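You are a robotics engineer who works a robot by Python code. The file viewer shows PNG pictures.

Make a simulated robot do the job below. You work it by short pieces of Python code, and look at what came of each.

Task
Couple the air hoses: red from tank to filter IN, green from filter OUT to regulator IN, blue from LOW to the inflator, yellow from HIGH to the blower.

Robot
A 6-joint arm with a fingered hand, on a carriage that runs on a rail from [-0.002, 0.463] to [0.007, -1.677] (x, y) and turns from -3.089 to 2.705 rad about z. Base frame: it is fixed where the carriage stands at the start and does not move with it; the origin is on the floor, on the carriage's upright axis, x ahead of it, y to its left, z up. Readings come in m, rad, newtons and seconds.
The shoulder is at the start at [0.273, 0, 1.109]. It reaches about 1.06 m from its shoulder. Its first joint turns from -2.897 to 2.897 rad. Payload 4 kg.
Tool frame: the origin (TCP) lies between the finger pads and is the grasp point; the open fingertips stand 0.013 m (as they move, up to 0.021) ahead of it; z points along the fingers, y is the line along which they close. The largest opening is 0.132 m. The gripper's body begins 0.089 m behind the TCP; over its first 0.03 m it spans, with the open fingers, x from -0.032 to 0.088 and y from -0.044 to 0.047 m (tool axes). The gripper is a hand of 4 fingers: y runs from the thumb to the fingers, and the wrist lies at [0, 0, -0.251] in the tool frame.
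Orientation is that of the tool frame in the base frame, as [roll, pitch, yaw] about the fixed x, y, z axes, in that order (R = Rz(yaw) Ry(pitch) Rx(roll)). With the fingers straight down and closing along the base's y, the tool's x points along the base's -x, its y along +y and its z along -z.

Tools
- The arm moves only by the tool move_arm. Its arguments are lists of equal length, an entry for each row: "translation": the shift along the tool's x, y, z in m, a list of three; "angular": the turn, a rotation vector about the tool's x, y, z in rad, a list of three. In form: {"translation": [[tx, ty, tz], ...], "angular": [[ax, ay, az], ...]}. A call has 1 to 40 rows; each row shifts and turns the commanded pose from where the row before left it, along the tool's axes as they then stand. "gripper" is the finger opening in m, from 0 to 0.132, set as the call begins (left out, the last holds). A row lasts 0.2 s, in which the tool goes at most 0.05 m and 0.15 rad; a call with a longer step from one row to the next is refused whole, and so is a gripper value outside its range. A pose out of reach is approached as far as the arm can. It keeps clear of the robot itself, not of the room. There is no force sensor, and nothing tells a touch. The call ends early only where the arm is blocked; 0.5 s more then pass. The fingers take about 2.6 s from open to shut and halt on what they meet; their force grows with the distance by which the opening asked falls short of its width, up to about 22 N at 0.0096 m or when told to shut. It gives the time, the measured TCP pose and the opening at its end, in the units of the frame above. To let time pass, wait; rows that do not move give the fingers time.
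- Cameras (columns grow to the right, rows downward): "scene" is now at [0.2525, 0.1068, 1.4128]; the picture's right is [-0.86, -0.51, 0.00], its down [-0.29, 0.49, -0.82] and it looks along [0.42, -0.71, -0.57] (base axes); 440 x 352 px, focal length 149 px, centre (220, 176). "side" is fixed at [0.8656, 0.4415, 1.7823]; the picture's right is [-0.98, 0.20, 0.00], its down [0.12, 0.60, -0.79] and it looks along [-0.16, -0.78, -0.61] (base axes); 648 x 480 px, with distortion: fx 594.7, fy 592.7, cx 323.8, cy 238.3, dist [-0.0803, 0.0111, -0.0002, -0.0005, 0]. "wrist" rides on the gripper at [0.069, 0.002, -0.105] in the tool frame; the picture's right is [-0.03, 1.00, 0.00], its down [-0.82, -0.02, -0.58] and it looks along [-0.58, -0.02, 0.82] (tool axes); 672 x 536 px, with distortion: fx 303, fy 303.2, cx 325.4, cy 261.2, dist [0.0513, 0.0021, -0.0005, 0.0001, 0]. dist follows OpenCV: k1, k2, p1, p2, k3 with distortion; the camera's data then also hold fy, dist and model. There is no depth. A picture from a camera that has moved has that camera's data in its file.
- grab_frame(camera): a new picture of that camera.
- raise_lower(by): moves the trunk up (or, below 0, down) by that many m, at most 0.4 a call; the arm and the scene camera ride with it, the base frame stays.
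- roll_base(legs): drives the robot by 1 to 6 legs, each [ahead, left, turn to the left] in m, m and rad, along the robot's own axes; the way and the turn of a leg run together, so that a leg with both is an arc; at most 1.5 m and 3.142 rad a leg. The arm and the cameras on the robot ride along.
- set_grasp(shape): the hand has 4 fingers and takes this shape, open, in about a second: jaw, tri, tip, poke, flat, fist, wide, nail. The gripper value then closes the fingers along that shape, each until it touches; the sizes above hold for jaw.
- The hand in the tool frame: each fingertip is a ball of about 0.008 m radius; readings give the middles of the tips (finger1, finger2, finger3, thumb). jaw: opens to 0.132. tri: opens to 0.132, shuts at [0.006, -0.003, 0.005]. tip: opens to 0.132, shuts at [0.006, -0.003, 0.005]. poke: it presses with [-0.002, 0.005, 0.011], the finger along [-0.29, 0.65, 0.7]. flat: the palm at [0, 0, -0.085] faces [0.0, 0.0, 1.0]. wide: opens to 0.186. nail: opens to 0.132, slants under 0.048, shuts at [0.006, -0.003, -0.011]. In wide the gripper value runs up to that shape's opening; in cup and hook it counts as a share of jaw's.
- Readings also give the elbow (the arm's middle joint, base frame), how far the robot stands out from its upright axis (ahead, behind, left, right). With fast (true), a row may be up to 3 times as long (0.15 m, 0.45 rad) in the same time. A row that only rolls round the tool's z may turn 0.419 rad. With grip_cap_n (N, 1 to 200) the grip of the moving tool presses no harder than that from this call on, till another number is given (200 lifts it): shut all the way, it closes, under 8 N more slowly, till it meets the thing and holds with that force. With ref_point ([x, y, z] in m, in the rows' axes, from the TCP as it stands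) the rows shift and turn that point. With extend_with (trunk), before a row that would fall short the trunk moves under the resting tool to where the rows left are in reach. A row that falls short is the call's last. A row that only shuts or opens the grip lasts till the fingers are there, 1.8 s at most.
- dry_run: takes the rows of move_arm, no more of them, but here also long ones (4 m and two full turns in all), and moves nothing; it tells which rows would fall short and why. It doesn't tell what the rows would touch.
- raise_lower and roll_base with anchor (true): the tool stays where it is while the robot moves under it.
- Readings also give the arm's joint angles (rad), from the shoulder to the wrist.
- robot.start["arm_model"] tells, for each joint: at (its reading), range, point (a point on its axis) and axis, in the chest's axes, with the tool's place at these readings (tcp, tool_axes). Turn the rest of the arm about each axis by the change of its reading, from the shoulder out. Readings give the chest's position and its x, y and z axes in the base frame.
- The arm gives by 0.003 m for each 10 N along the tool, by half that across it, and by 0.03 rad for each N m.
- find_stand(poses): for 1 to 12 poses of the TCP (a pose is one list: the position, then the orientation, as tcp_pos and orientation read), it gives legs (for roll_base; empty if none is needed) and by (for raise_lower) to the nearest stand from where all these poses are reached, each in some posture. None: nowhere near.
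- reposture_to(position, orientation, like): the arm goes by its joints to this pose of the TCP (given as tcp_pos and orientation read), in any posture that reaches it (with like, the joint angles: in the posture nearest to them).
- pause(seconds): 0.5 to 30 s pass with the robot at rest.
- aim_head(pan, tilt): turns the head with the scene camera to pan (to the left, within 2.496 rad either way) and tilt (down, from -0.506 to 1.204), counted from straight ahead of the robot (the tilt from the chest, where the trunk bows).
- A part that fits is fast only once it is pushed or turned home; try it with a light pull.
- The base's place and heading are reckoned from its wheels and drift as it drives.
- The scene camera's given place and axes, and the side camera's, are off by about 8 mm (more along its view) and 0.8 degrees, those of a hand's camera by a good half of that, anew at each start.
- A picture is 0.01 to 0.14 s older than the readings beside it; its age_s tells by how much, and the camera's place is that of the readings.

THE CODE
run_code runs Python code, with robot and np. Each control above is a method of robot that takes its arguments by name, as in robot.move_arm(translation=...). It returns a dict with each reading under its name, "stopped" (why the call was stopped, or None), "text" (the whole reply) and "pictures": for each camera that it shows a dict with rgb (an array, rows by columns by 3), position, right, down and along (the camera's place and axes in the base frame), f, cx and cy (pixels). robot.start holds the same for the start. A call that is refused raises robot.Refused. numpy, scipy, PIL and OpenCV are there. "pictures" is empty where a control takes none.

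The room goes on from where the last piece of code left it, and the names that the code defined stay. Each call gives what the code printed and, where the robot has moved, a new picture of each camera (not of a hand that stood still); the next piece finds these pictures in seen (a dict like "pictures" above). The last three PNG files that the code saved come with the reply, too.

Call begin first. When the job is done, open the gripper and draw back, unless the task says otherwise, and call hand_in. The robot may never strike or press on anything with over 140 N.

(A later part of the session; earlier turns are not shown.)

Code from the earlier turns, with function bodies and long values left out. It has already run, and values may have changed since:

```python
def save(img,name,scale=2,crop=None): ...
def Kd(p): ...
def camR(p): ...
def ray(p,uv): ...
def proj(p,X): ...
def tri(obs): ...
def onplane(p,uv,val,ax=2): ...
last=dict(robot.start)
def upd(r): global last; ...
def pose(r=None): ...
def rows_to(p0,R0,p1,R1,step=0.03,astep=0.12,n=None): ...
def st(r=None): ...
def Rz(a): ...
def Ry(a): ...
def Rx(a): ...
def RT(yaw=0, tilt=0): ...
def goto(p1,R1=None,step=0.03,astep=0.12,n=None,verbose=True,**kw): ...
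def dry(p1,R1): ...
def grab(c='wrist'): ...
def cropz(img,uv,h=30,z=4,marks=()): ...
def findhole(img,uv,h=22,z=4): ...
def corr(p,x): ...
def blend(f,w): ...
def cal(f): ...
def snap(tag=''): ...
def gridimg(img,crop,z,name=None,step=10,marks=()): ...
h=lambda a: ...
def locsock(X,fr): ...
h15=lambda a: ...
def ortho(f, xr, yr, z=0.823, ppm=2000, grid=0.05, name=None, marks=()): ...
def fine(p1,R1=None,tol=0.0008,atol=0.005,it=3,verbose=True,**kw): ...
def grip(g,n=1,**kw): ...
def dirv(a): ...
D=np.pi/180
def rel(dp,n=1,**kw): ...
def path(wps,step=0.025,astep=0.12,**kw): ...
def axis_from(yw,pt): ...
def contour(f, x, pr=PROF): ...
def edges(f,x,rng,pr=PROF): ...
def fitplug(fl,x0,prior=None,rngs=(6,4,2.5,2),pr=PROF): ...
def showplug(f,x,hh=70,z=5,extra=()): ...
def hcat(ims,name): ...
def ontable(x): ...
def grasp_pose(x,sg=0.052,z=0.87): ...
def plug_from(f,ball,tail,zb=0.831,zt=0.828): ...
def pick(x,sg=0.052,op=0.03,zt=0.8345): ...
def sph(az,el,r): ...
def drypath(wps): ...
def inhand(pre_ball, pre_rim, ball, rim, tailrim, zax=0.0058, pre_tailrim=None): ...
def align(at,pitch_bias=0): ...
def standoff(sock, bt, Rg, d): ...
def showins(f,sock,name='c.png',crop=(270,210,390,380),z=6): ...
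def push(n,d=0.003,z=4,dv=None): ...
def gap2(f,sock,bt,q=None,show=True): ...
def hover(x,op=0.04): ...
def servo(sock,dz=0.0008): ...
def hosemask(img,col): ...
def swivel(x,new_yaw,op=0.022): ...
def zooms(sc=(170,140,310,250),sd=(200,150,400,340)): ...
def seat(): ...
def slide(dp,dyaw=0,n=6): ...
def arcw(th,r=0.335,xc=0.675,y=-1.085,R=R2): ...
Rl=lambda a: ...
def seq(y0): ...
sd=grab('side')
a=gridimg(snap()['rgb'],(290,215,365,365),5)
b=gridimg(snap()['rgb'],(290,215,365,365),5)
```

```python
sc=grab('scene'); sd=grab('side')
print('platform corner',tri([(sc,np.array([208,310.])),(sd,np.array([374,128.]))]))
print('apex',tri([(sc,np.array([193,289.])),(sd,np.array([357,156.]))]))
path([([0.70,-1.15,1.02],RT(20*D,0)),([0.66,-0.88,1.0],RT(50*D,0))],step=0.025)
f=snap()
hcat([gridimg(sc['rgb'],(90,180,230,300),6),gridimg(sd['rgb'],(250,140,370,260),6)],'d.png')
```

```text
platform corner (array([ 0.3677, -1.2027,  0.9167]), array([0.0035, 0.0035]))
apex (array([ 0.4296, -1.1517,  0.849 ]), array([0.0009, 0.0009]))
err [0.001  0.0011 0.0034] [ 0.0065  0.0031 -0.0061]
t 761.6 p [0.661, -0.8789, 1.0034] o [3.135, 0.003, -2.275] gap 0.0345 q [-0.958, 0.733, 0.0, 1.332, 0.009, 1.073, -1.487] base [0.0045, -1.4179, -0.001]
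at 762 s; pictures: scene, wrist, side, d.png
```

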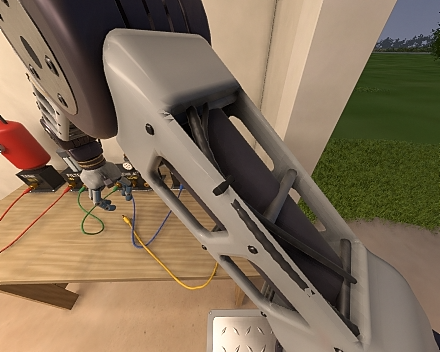

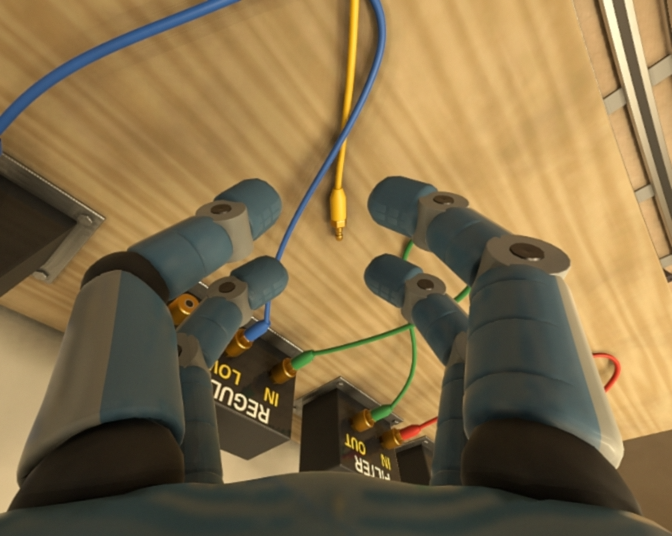

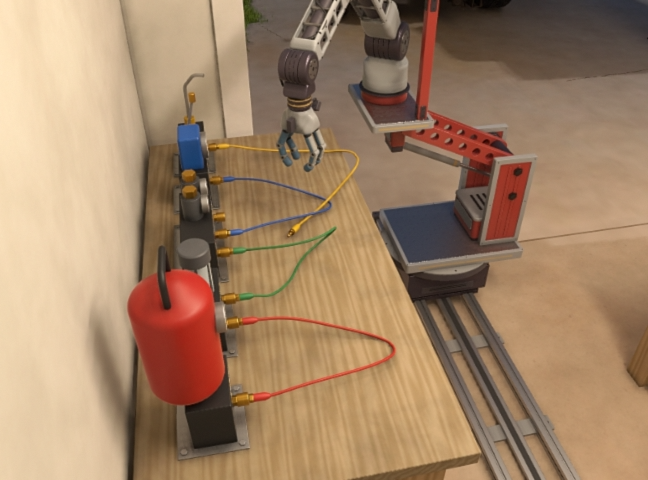

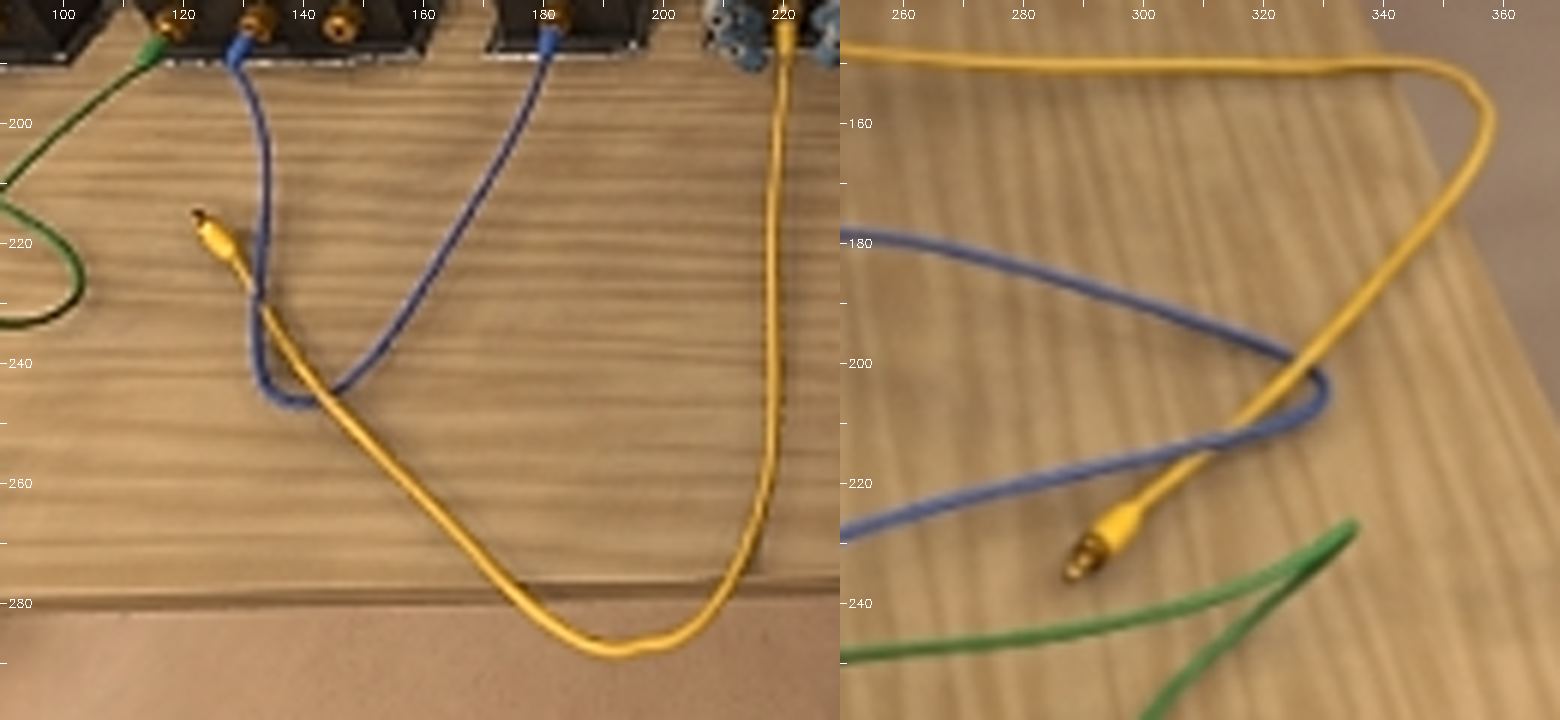

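```python
f0=f
x=plug_from(f,[339,235],[339,189],0.8285,0.8285)
goto([0.542,-0.985,0.94],RT(52*D,0)); f1=snap()
fine([0.542,-0.985,0.885],RT(52*D,0),it=1,step=0.015); f2=snap()
hcat([gridimg(q['rgb'],(250,100,410,340),4,step=20) for q in (f1,f2)],'c.png')
```

```text
ball [ 0.7134 -0.7972  0.8285] tail [ 0.6803 -0.8371  0.8285] len 0.05178113160945694 yaw 50.33890392232762
err [ 0.0001  0.0008 -0.0002] [ 0.0049 -0.0018 -0.003 ]
t 763.3 p [0.5421, -0.9842, 0.9398] o [3.14, 0.005, -2.237] gap 0.0345 q [-1.031, 0.513, 0.0, 1.95, 0.0, 0.672, -1.447] base [0.0045, -1.4179, -0.001]
err [ 0.0006 -0.0002 -0.0005] [-0.0025  0.0065 -0.001 ]
t 765.1 p [0.5426, -0.9852, 0.8845] o [3.138, -0.006, -2.235] gap 0.0345 q [-1.028, 0.616, 0.0, 1.96, 0.007, 0.572, -1.456] base [0.0045, -1.4179, -0.001]
at 765 s; pictures: scene, wrist, side, c.png
```

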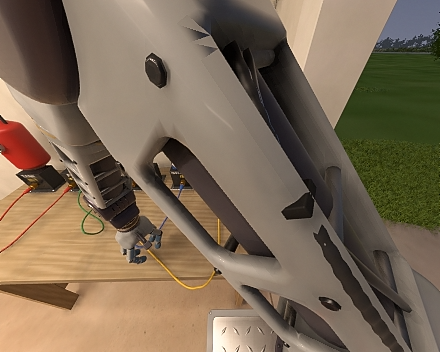

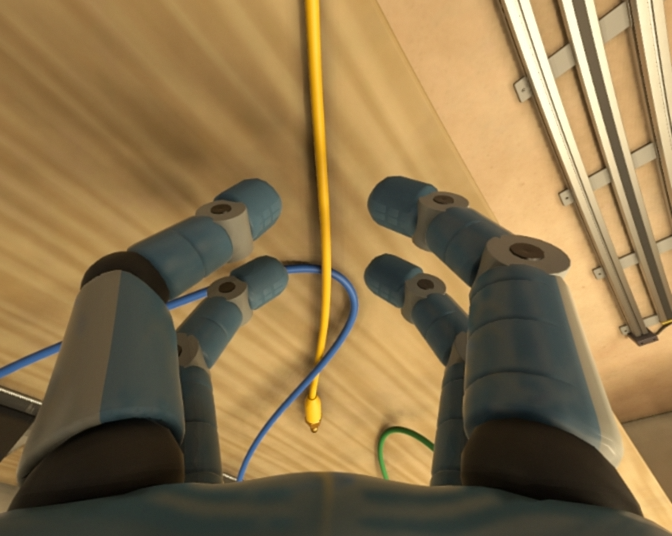

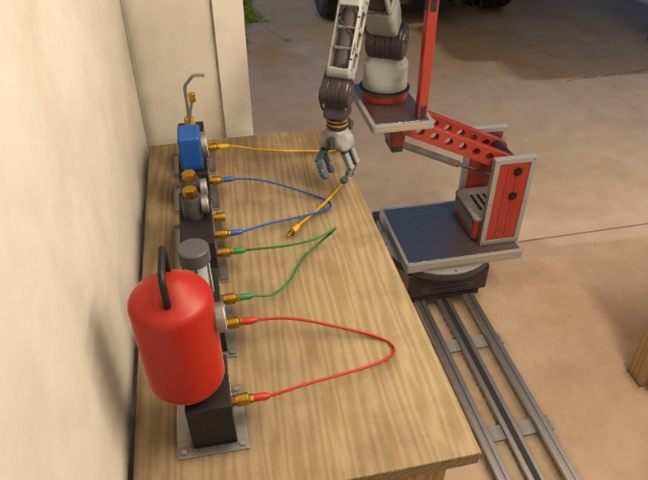

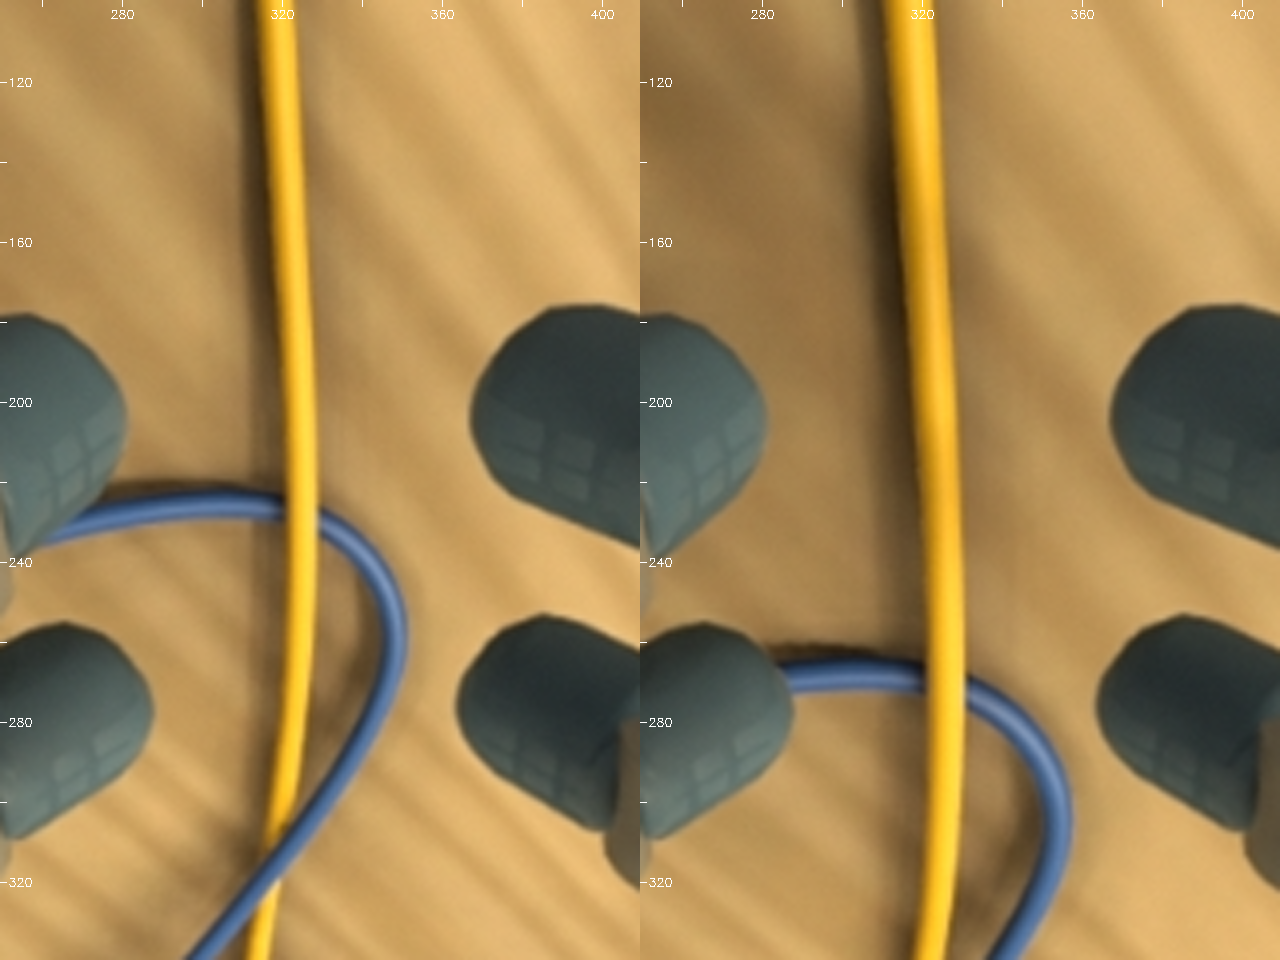

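```python
print(onplane(f2,[326,270],0.824),onplane(f2,[317,375],0.83))
Rp=RT(54*D,0)
grip(0.026); fine([0.5432,-0.9855,0.848],Rp,step=0.012,it=2,tol=0.001)
rel([0,0,0.8342-pose()[0][2]],3); st(); a=snap()
grip(0.0); grip(0.0); b=snap()
rel([0,0,0.004],1)
path([([0.505,-1.04,0.839],RT(56*D,0)),([0.485,-1.10,0.842],RT(58*D,0))],step=0.008); c=snap(); print(last['fingertips'])
hcat([gridimg(f['rgb'],(250,150,410,480),3,step=20) for f in (a,b,c)],'c.png')
gridimg(grab('side')['rgb'],(240,120,400,260),6,'d.png')
```

```text
[ 0.5779 -0.9436  0.824 ] [ 0.6532 -0.8629  0.83  ]
gap 0.0259 [[0.0177, 0.0202, 0.005], [-0.0178, 0.0197, 0.0046], [-0.0174, -0.0186, 0.0051], [0.0193, -0.0214, 0.0048]]
err [ 0.0013 -0.0014 -0.0006] [0.0003 0.0005 0.0011]
t 768.4 p [0.5445, -0.9869, 0.8474] o [3.141, 0.0, -2.198] gap 0.0262 q [-1.026, 0.686, 0.0, 1.965, 0.0, 0.49, -1.489] base [0.0045, -1.4179, -0.001]
t 769.5 p [0.5447, -0.9846, 0.8345] o [3.141, 0.0, -2.198] gap 0.0262 q [-1.028, 0.714, 0.0, 1.962, 0.002, 0.466, -1.489] base [0.0045, -1.4179, -0.001]
gap 0.0004 [[0.0184, 0.0102, 0.0064], [-0.0175, 0.0081, 0.0069], [-0.0177, -0.0109, 0.0069], [0.0195, -0.0064, 0.0084]]
gap 0.0004 [[0.0186, 0.0089, 0.0068], [-0.0175, 0.0081, 0.0069], [-0.018, -0.0085, 0.0063], [0.0195, -0.0056, 0.0063]]
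err [-0.0012 -0.0015  0.0014] [ 0.0045 -0.0022 -0.0057]
t 776.1 p [0.4838, -1.1015, 0.8434] o [3.141, 0.005, -2.135] gap 0.0004 q [-1.004, 0.546, 0.0, 2.36, 0.002, 0.232, -1.578] base [0.0045, -1.4179, -0.001]
[[0.0175, 0.0076, 0.0062], [-0.0181, 0.0071, 0.0068], [-0.018, -0.0085, 0.0063], [0.0195, -0.0056, 0.0063]]
at 776 s; pictures: scene, wrist, side, c.png, d.png
```

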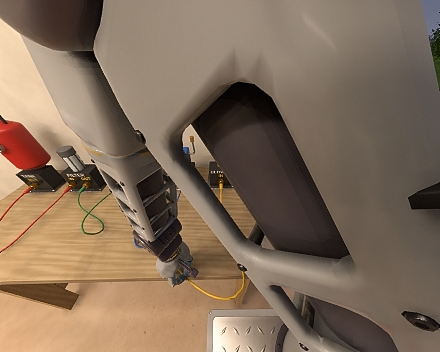

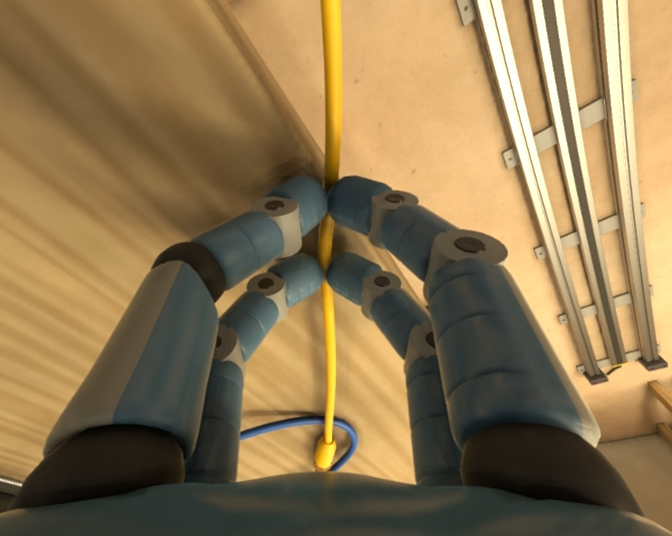

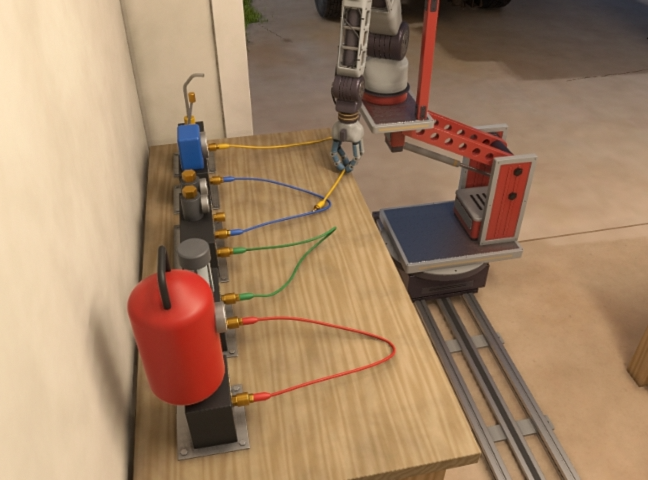

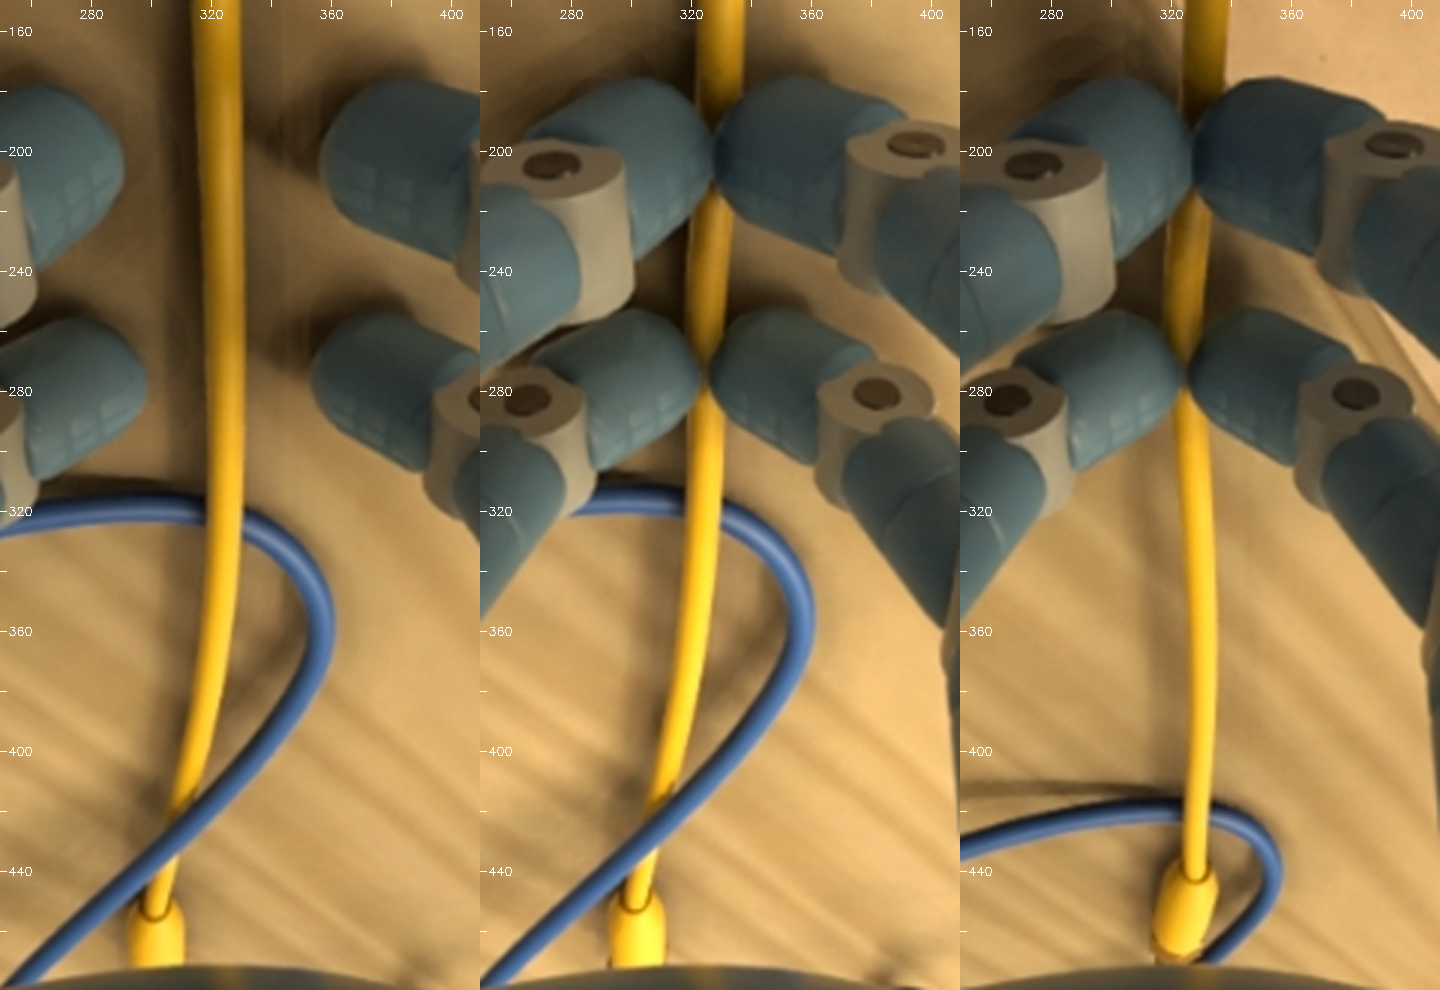

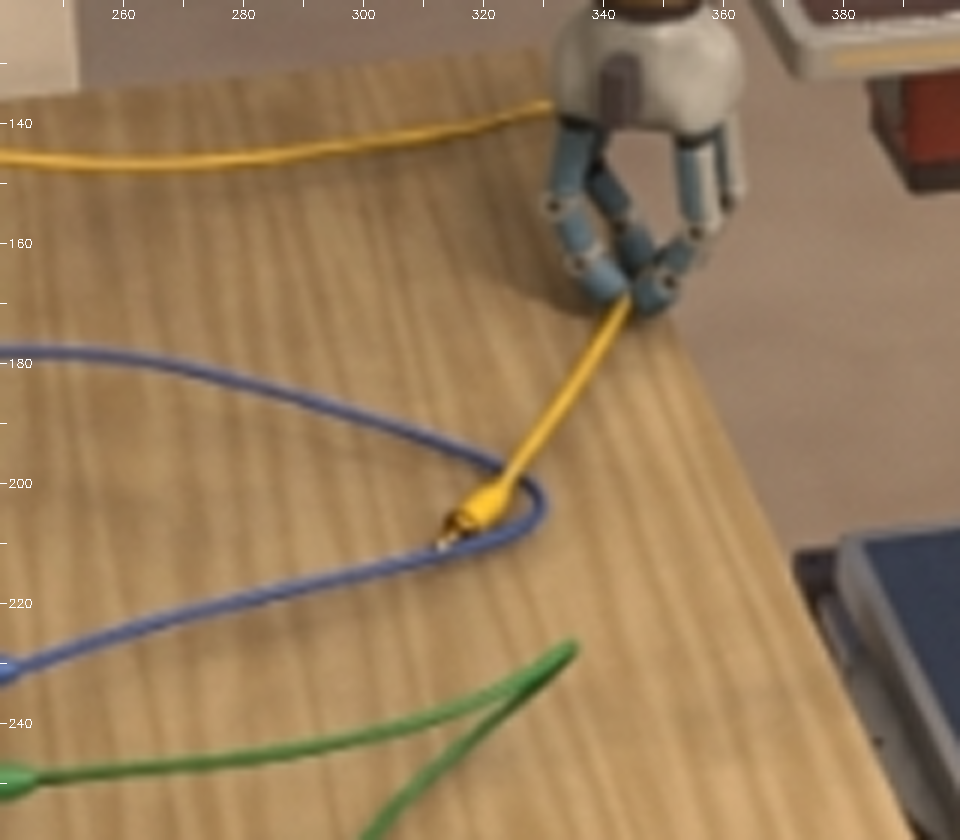

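```python
Rp=RT(55*D,0)
wps=[([0.49,-1.092,0.89],RT(57*D,0)),([0.511,-1.062,0.945],Rp),([0.528,-1.035,1.0],Rp),([0.535,-1.025,1.08],Rp)]
drypath(wps)
path(wps,step=0.01); print(last['fingertips'])
gridimg(grab('side')['rgb'],(220,70,400,260),5,'d.png')
```

```text
7 every row is in reach
fingertips at the last pose, as now bent (base frame): [[0.519, -1.034, 1.074], [0.54, -1.005, 1.073], [0.553, -1.015, 1.074], [0.53, -1.043, 1.073]]
err [0.0019 0.0013 0.0007] [ 0.0013 -0.0016  0.0067]
t 782.2 p [0.5369, -1.0237, 1.0807] o [-3.141, 0.002, -2.175] gap 0.0004 q [-1.0, 0.246, 0.0, 1.923, 0.0, 0.974, -1.539] base [0.0045, -1.4179, -0.001]
[[0.0175, 0.0076, 0.0062], [-0.0181, 0.0071, 0.0068], [-0.018, -0.0085, 0.0063], [0.0195, -0.0056, 0.0063]]
at 782 s; pictures: scene, wrist, side, d.png
```

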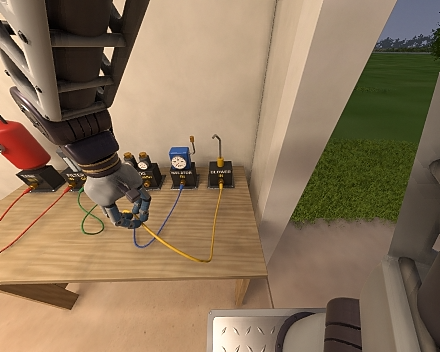

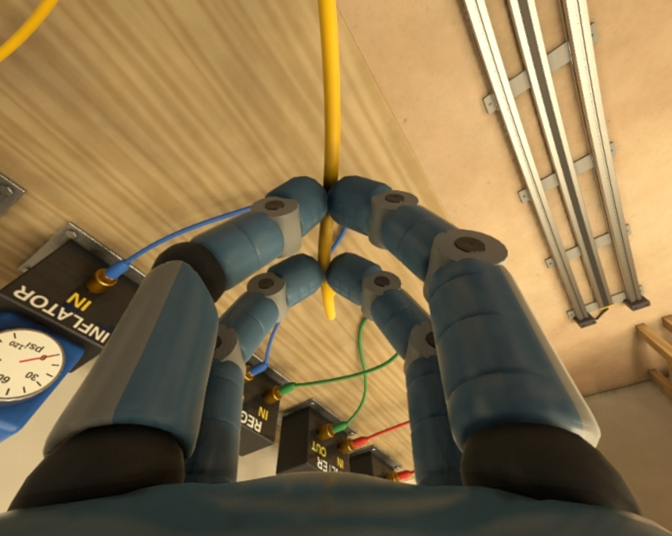

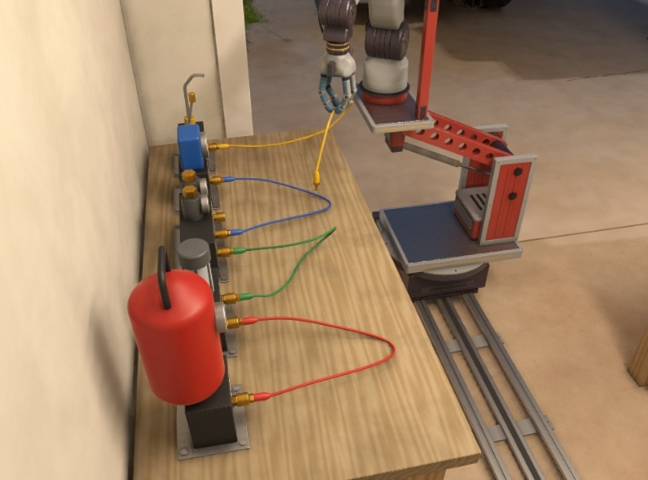

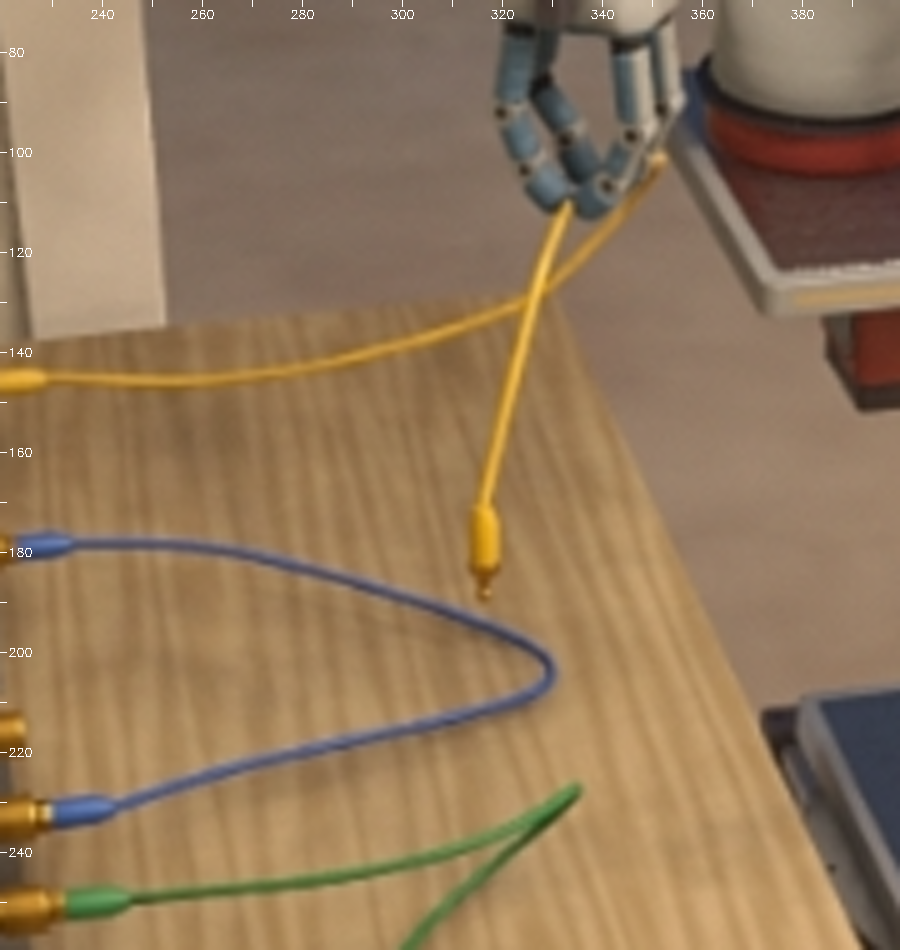

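```python
sd=grab('side'); o,v=ray(sd,[318,191]); p=pose()[0]; n_=np.array([-np.sin(55*D),np.cos(55*D),0]); tipx=o+v*((p-o)@n_)/(v@n_); print('tip',tipx,tipx-p)
off=tipx-p; tgt=np.array([0.722,-0.783,0.822])
P1=tgt-off; print(P1)
path([([P1[0],P1[1],1.08],Rp)],step=0.01); upd(robot.pause(seconds=1.5))
a=gridimg(grab('side')['rgb'],(220,90,380,270),4)
u2=np.array([np.cos(55*D),np.sin(55*D),0])
path([(P1+[0,0,0.008],Rp),(P1-0.015*u2+[0,0,-0.012],Rp),(P1-0.05*u2+[0,0,-0.04],Rp),(P1-0.075*u2+[0,0,-0.07],Rp)],step=0.006)
b=gridimg(grab('side')['rgb'],(220,90,380,270),4); hcat([a,b],'d.png')
```

```text
tip [ 0.5988 -0.9353  0.8762] [ 0.0619  0.0884 -0.2045]
[ 0.6601 -0.8714  1.0265]
err [-0.0009  0.0021 -0.0001] [-0.0021  0.0022 -0.0013]
t 788.7 p [0.6592, -0.8693, 1.0799] o [3.141, -0.003, -2.183] gap 0.0004 q [-0.969, 0.691, 0.0, 1.197, 0.0, 1.253, -1.562] base [0.0045, -1.4179, -0.001]
err [ 0.0003 -0.0033 -0.0027] [-0.0002 -0.0003 -0.0023]
t 796.3 p [0.6174, -0.9361, 0.9538] o [3.142, 0.0, -2.184] gap 0.0004 q [-0.965, 0.641, 0.0, 1.653, 0.0, 0.848, -1.566] base [0.0045, -1.4179, -0.001]
at 796 s; pictures: scene, wrist, side, d.png
```

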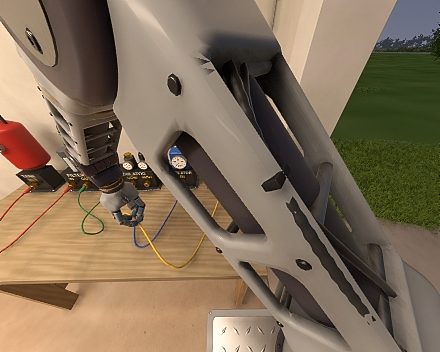

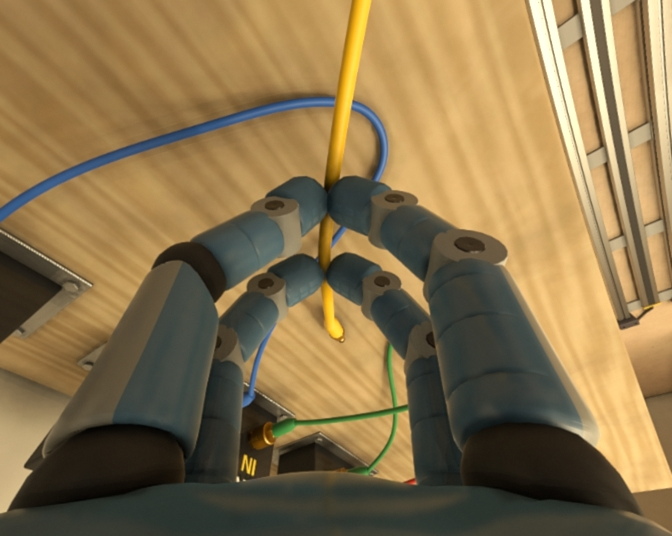

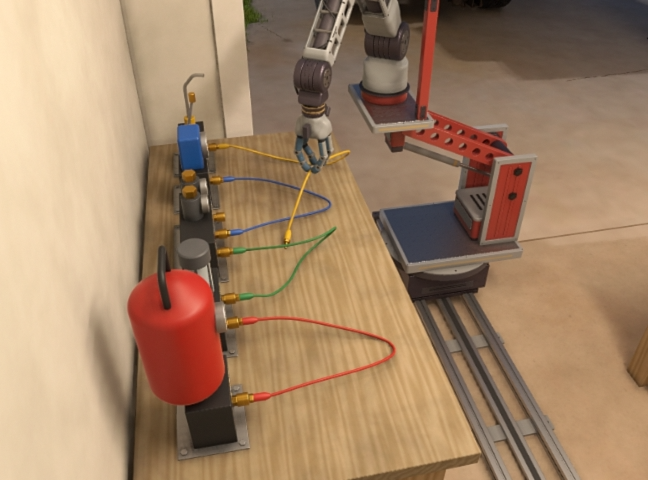

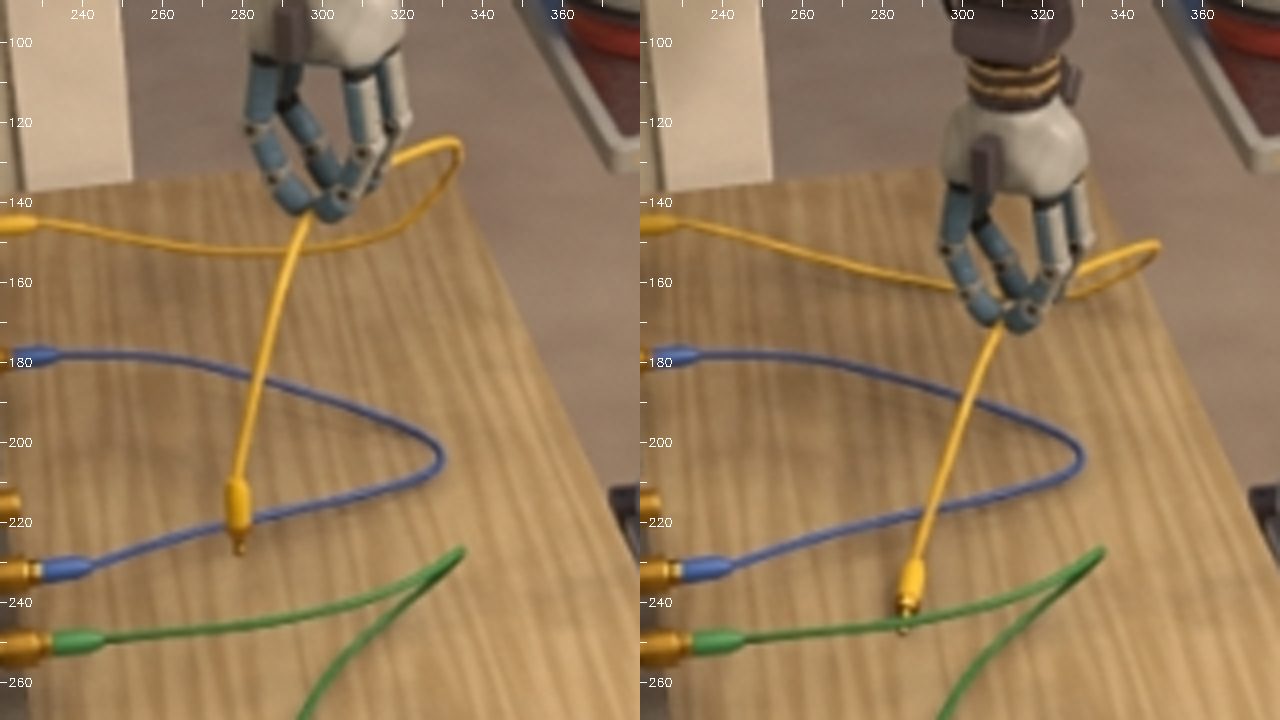

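```python
path([([0.595,-0.962,0.91],RT(54*D,0)),([0.572,-0.985,0.868],RT(53*D,0))],step=0.006)
a=gridimg(grab('side')['rgb'],(220,110,380,270),4)
grip(0.012); grip(0.034); rel([0,0,0.06],4); upd(robot.pause(seconds=2))
b=gridimg(grab('side')['rgb'],(220,110,380,270),4); hcat([a,b],'d.png')
goto([0.66,-0.86,0.98],RT(55*D,0)); f=snap()
```

```text
err [0.0009 0.0008 0.0011] [-0.0002 -0.0019 -0.0014]
t 801.1 p [0.5729, -0.9842, 0.8691] o [-3.14, 0.001, -2.218] gap 0.0004 q [-0.983, 0.667, 0.0, 1.911, -0.002, 0.564, -1.511] base [0.0045, -1.4179, -0.001]
gap 0.014 [[0.0177, 0.0142, 0.0052], [-0.0174, 0.0139, 0.0055], [-0.0178, -0.0139, 0.0052], [0.0185, -0.0133, 0.0053]]
gap 0.0342 [[0.0173, 0.025, 0.0054], [-0.0178, 0.0251, 0.0051], [-0.0179, -0.0251, 0.0055], [0.0178, -0.0247, 0.0047]]
err [ 0.0004  0.0006 -0.001 ] [-0.0059  0.0073  0.0026]
t 808.0 p [0.6604, -0.8594, 0.979] o [3.139, -0.009, -2.179] gap 0.0348 q [-0.977, 0.806, 0.0, 1.26, 0.002, 1.084, -1.557] base [0.0045, -1.4179, -0.001]
at 808 s; pictures: scene, wrist, side, d.png
```

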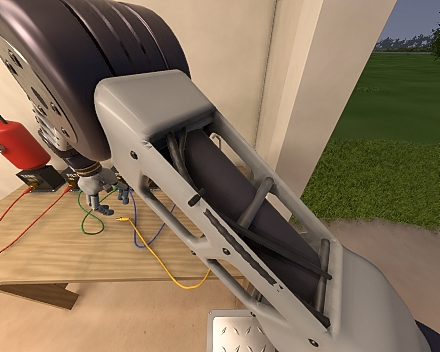

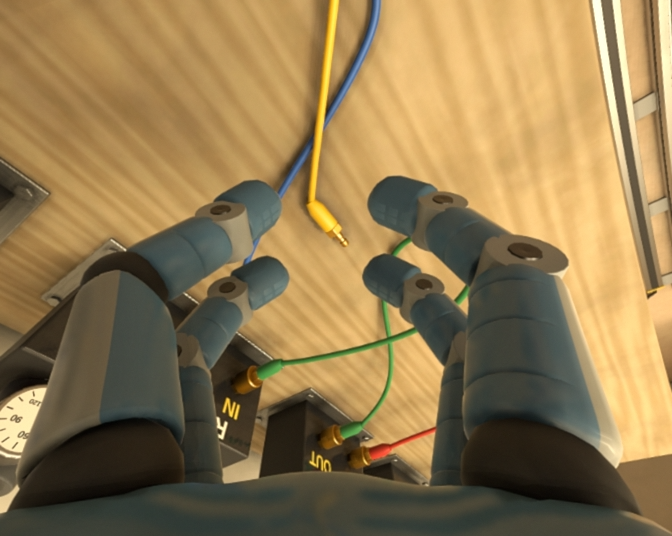

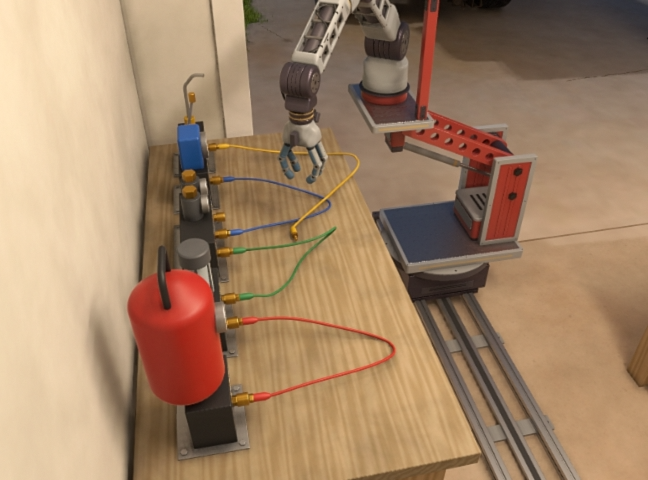

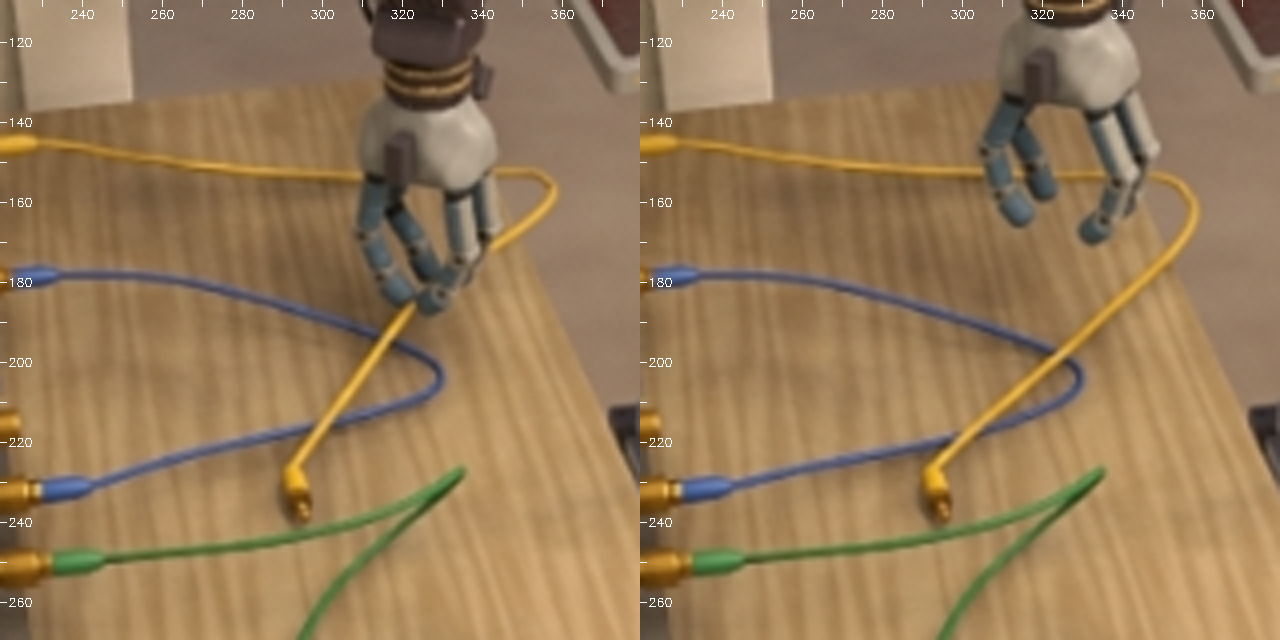

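```python
x=plug_from(f,[345,242],[311,204],0.8285,0.8285)
r=upd(robot.roll_base(legs=[[0,0.2,0]],anchor=True)); st()
P,Rg=grasp_pose(x,0.035,0.89); goto([P[0],P[1],0.95],Rg); f1=snap(); fine(P,Rg,it=1,step=0.015); f=snap()
gridimg(f['rgb'],(240,110,410,300),6,'c.png')
```

```text
ball [ 0.6966 -0.7766  0.8285] tail [ 0.6993 -0.8288  0.8285] len 0.052241263900741755 yaw 92.9403137018872
t 812.8 p [0.6595, -0.8564, 0.9795] o [3.14, -0.004, -2.179] gap 0.0348 q [-0.764, 0.487, 0.0, 1.861, 0.0, 0.799, -1.77] base [0.0056, -1.2235, -0.0]
err [-0.0007  0.0011 -0.0001] [-0.005   0.0003 -0.0025]
t 814.5 p [0.6975, -0.8067, 0.9499] o [3.141, -0.005, -1.522] gap 0.0348 q [-0.782, 0.642, 0.0, 1.67, -0.005, 0.833, -2.407] base [0.0056, -1.2234, -0.0]
err [ 0.0006 -0.0002 -0.0018] [ 0.004   0.0008 -0.0045]
t 816.3 p [0.6988, -0.808, 0.8882] o [3.141, 0.004, -1.524] gap 0.0348 q [-0.777, 0.731, 0.0, 1.696, 0.003, 0.712, -2.414] base [0.0056, -1.2234, -0.0]
at 816 s; pictures: scene, wrist, side, c.png
```

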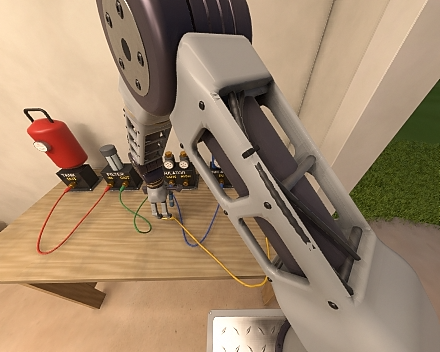

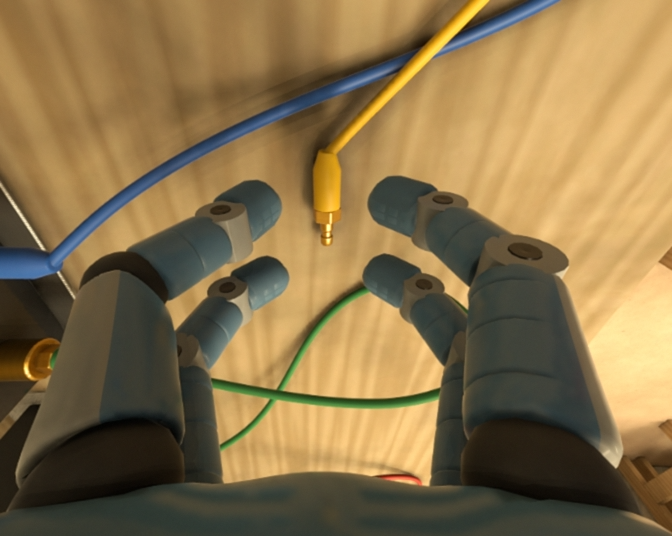

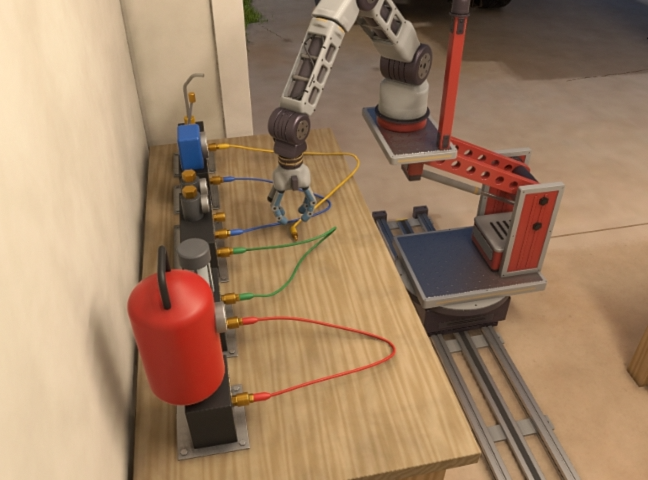

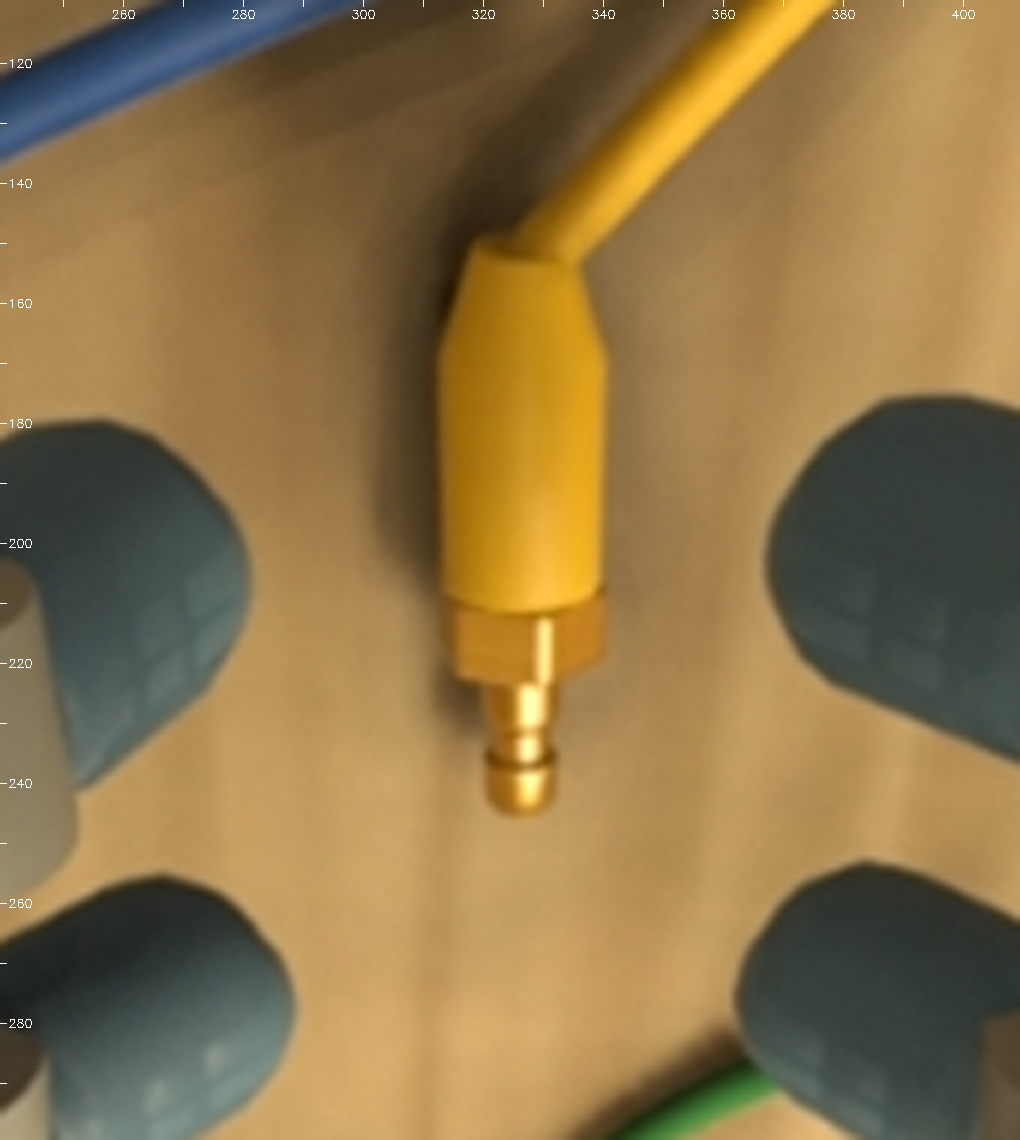

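```python
x=plug_from(f,[326.3,239.5],[326.7,150],0.8285,0.8285)
print('blue',onplane(f,[290,105],0.84),'green',onplane(f,[362,291],0.824))
P,Rg=grasp_pose(x,0.021,0.848); grip(0.028); fine(P,Rg,step=0.012,it=2,tol=0.001)
rel([0,0,0.8345-pose()[0][2]],3); st(); a=snap()
grip(0.0); grip(0.0); b=snap()
rel([0,0,0.005],1)
xt=np.array([0.714,-0.757,0.8285,52*D,0]); P2,R2_=grasp_pose(xt,0.021,0.8395)
goto(P2,R2_,step=0.005,astep=0.06); c=snap()
hcat([gridimg(f['rgb'],(250,100,410,320),3,step=20) for f in (a,b,c)],'c.png')
```

```text
ball [ 0.6984 -0.776   0.8285] tail [ 0.7    -0.8317  0.8285] len 0.055695409002893374 yaw 91.69002264759112
blue [ 0.7175 -0.854   0.84  ] green [ 0.6701 -0.729   0.824 ]
gap 0.0253 [[0.018, 0.0201, 0.0049], [-0.0173, 0.0196, 0.0051], [-0.0183, -0.0204, 0.0042], [0.0184, -0.0206, 0.0057]]
err [ 0.0002 -0.0006  0.001 ] [ 0.0022 -0.0075  0.0023]
t 820.2 p [0.6991, -0.7939, 0.849] o [-3.134, 0.002, -1.539] gap 0.0267 q [-0.796, 0.812, 0.0, 1.669, -0.007, 0.656, -2.37] base [0.0056, -1.2234, -0.0]
t 821.1 p [0.6991, -0.7943, 0.8346] o [-3.134, 0.0, -1.541] gap 0.027 q [-0.796, 0.838, 0.0, 1.663, -0.007, 0.635, -2.372] base [0.0055, -1.2234, -0.0]
gap 0.0071 [[0.0179, 0.0133, 0.005], [-0.0181, 0.0098, 0.0054], [-0.0181, -0.0101, 0.0054], [0.0182, -0.0132, 0.0064]]
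gap 0.0073 [[0.0179, 0.0133, 0.005], [-0.0179, 0.009, 0.005], [-0.0185, -0.0089, 0.0031], [0.0188, -0.0123, 0.0048]]
err [-0.0001 -0.0006  0.0025] [-0.0067  0.0045 -0.002 ]
t 826.5 p [0.701, -0.7741, 0.842] o [-3.141, -0.008, -2.236] gap 0.0066 q [-0.813, 0.86, 0.0, 1.588, -0.002, 0.702, -1.66] base [0.0056, -1.2234, -0.0]
at 826 s; pictures: scene, wrist, side, c.png
```

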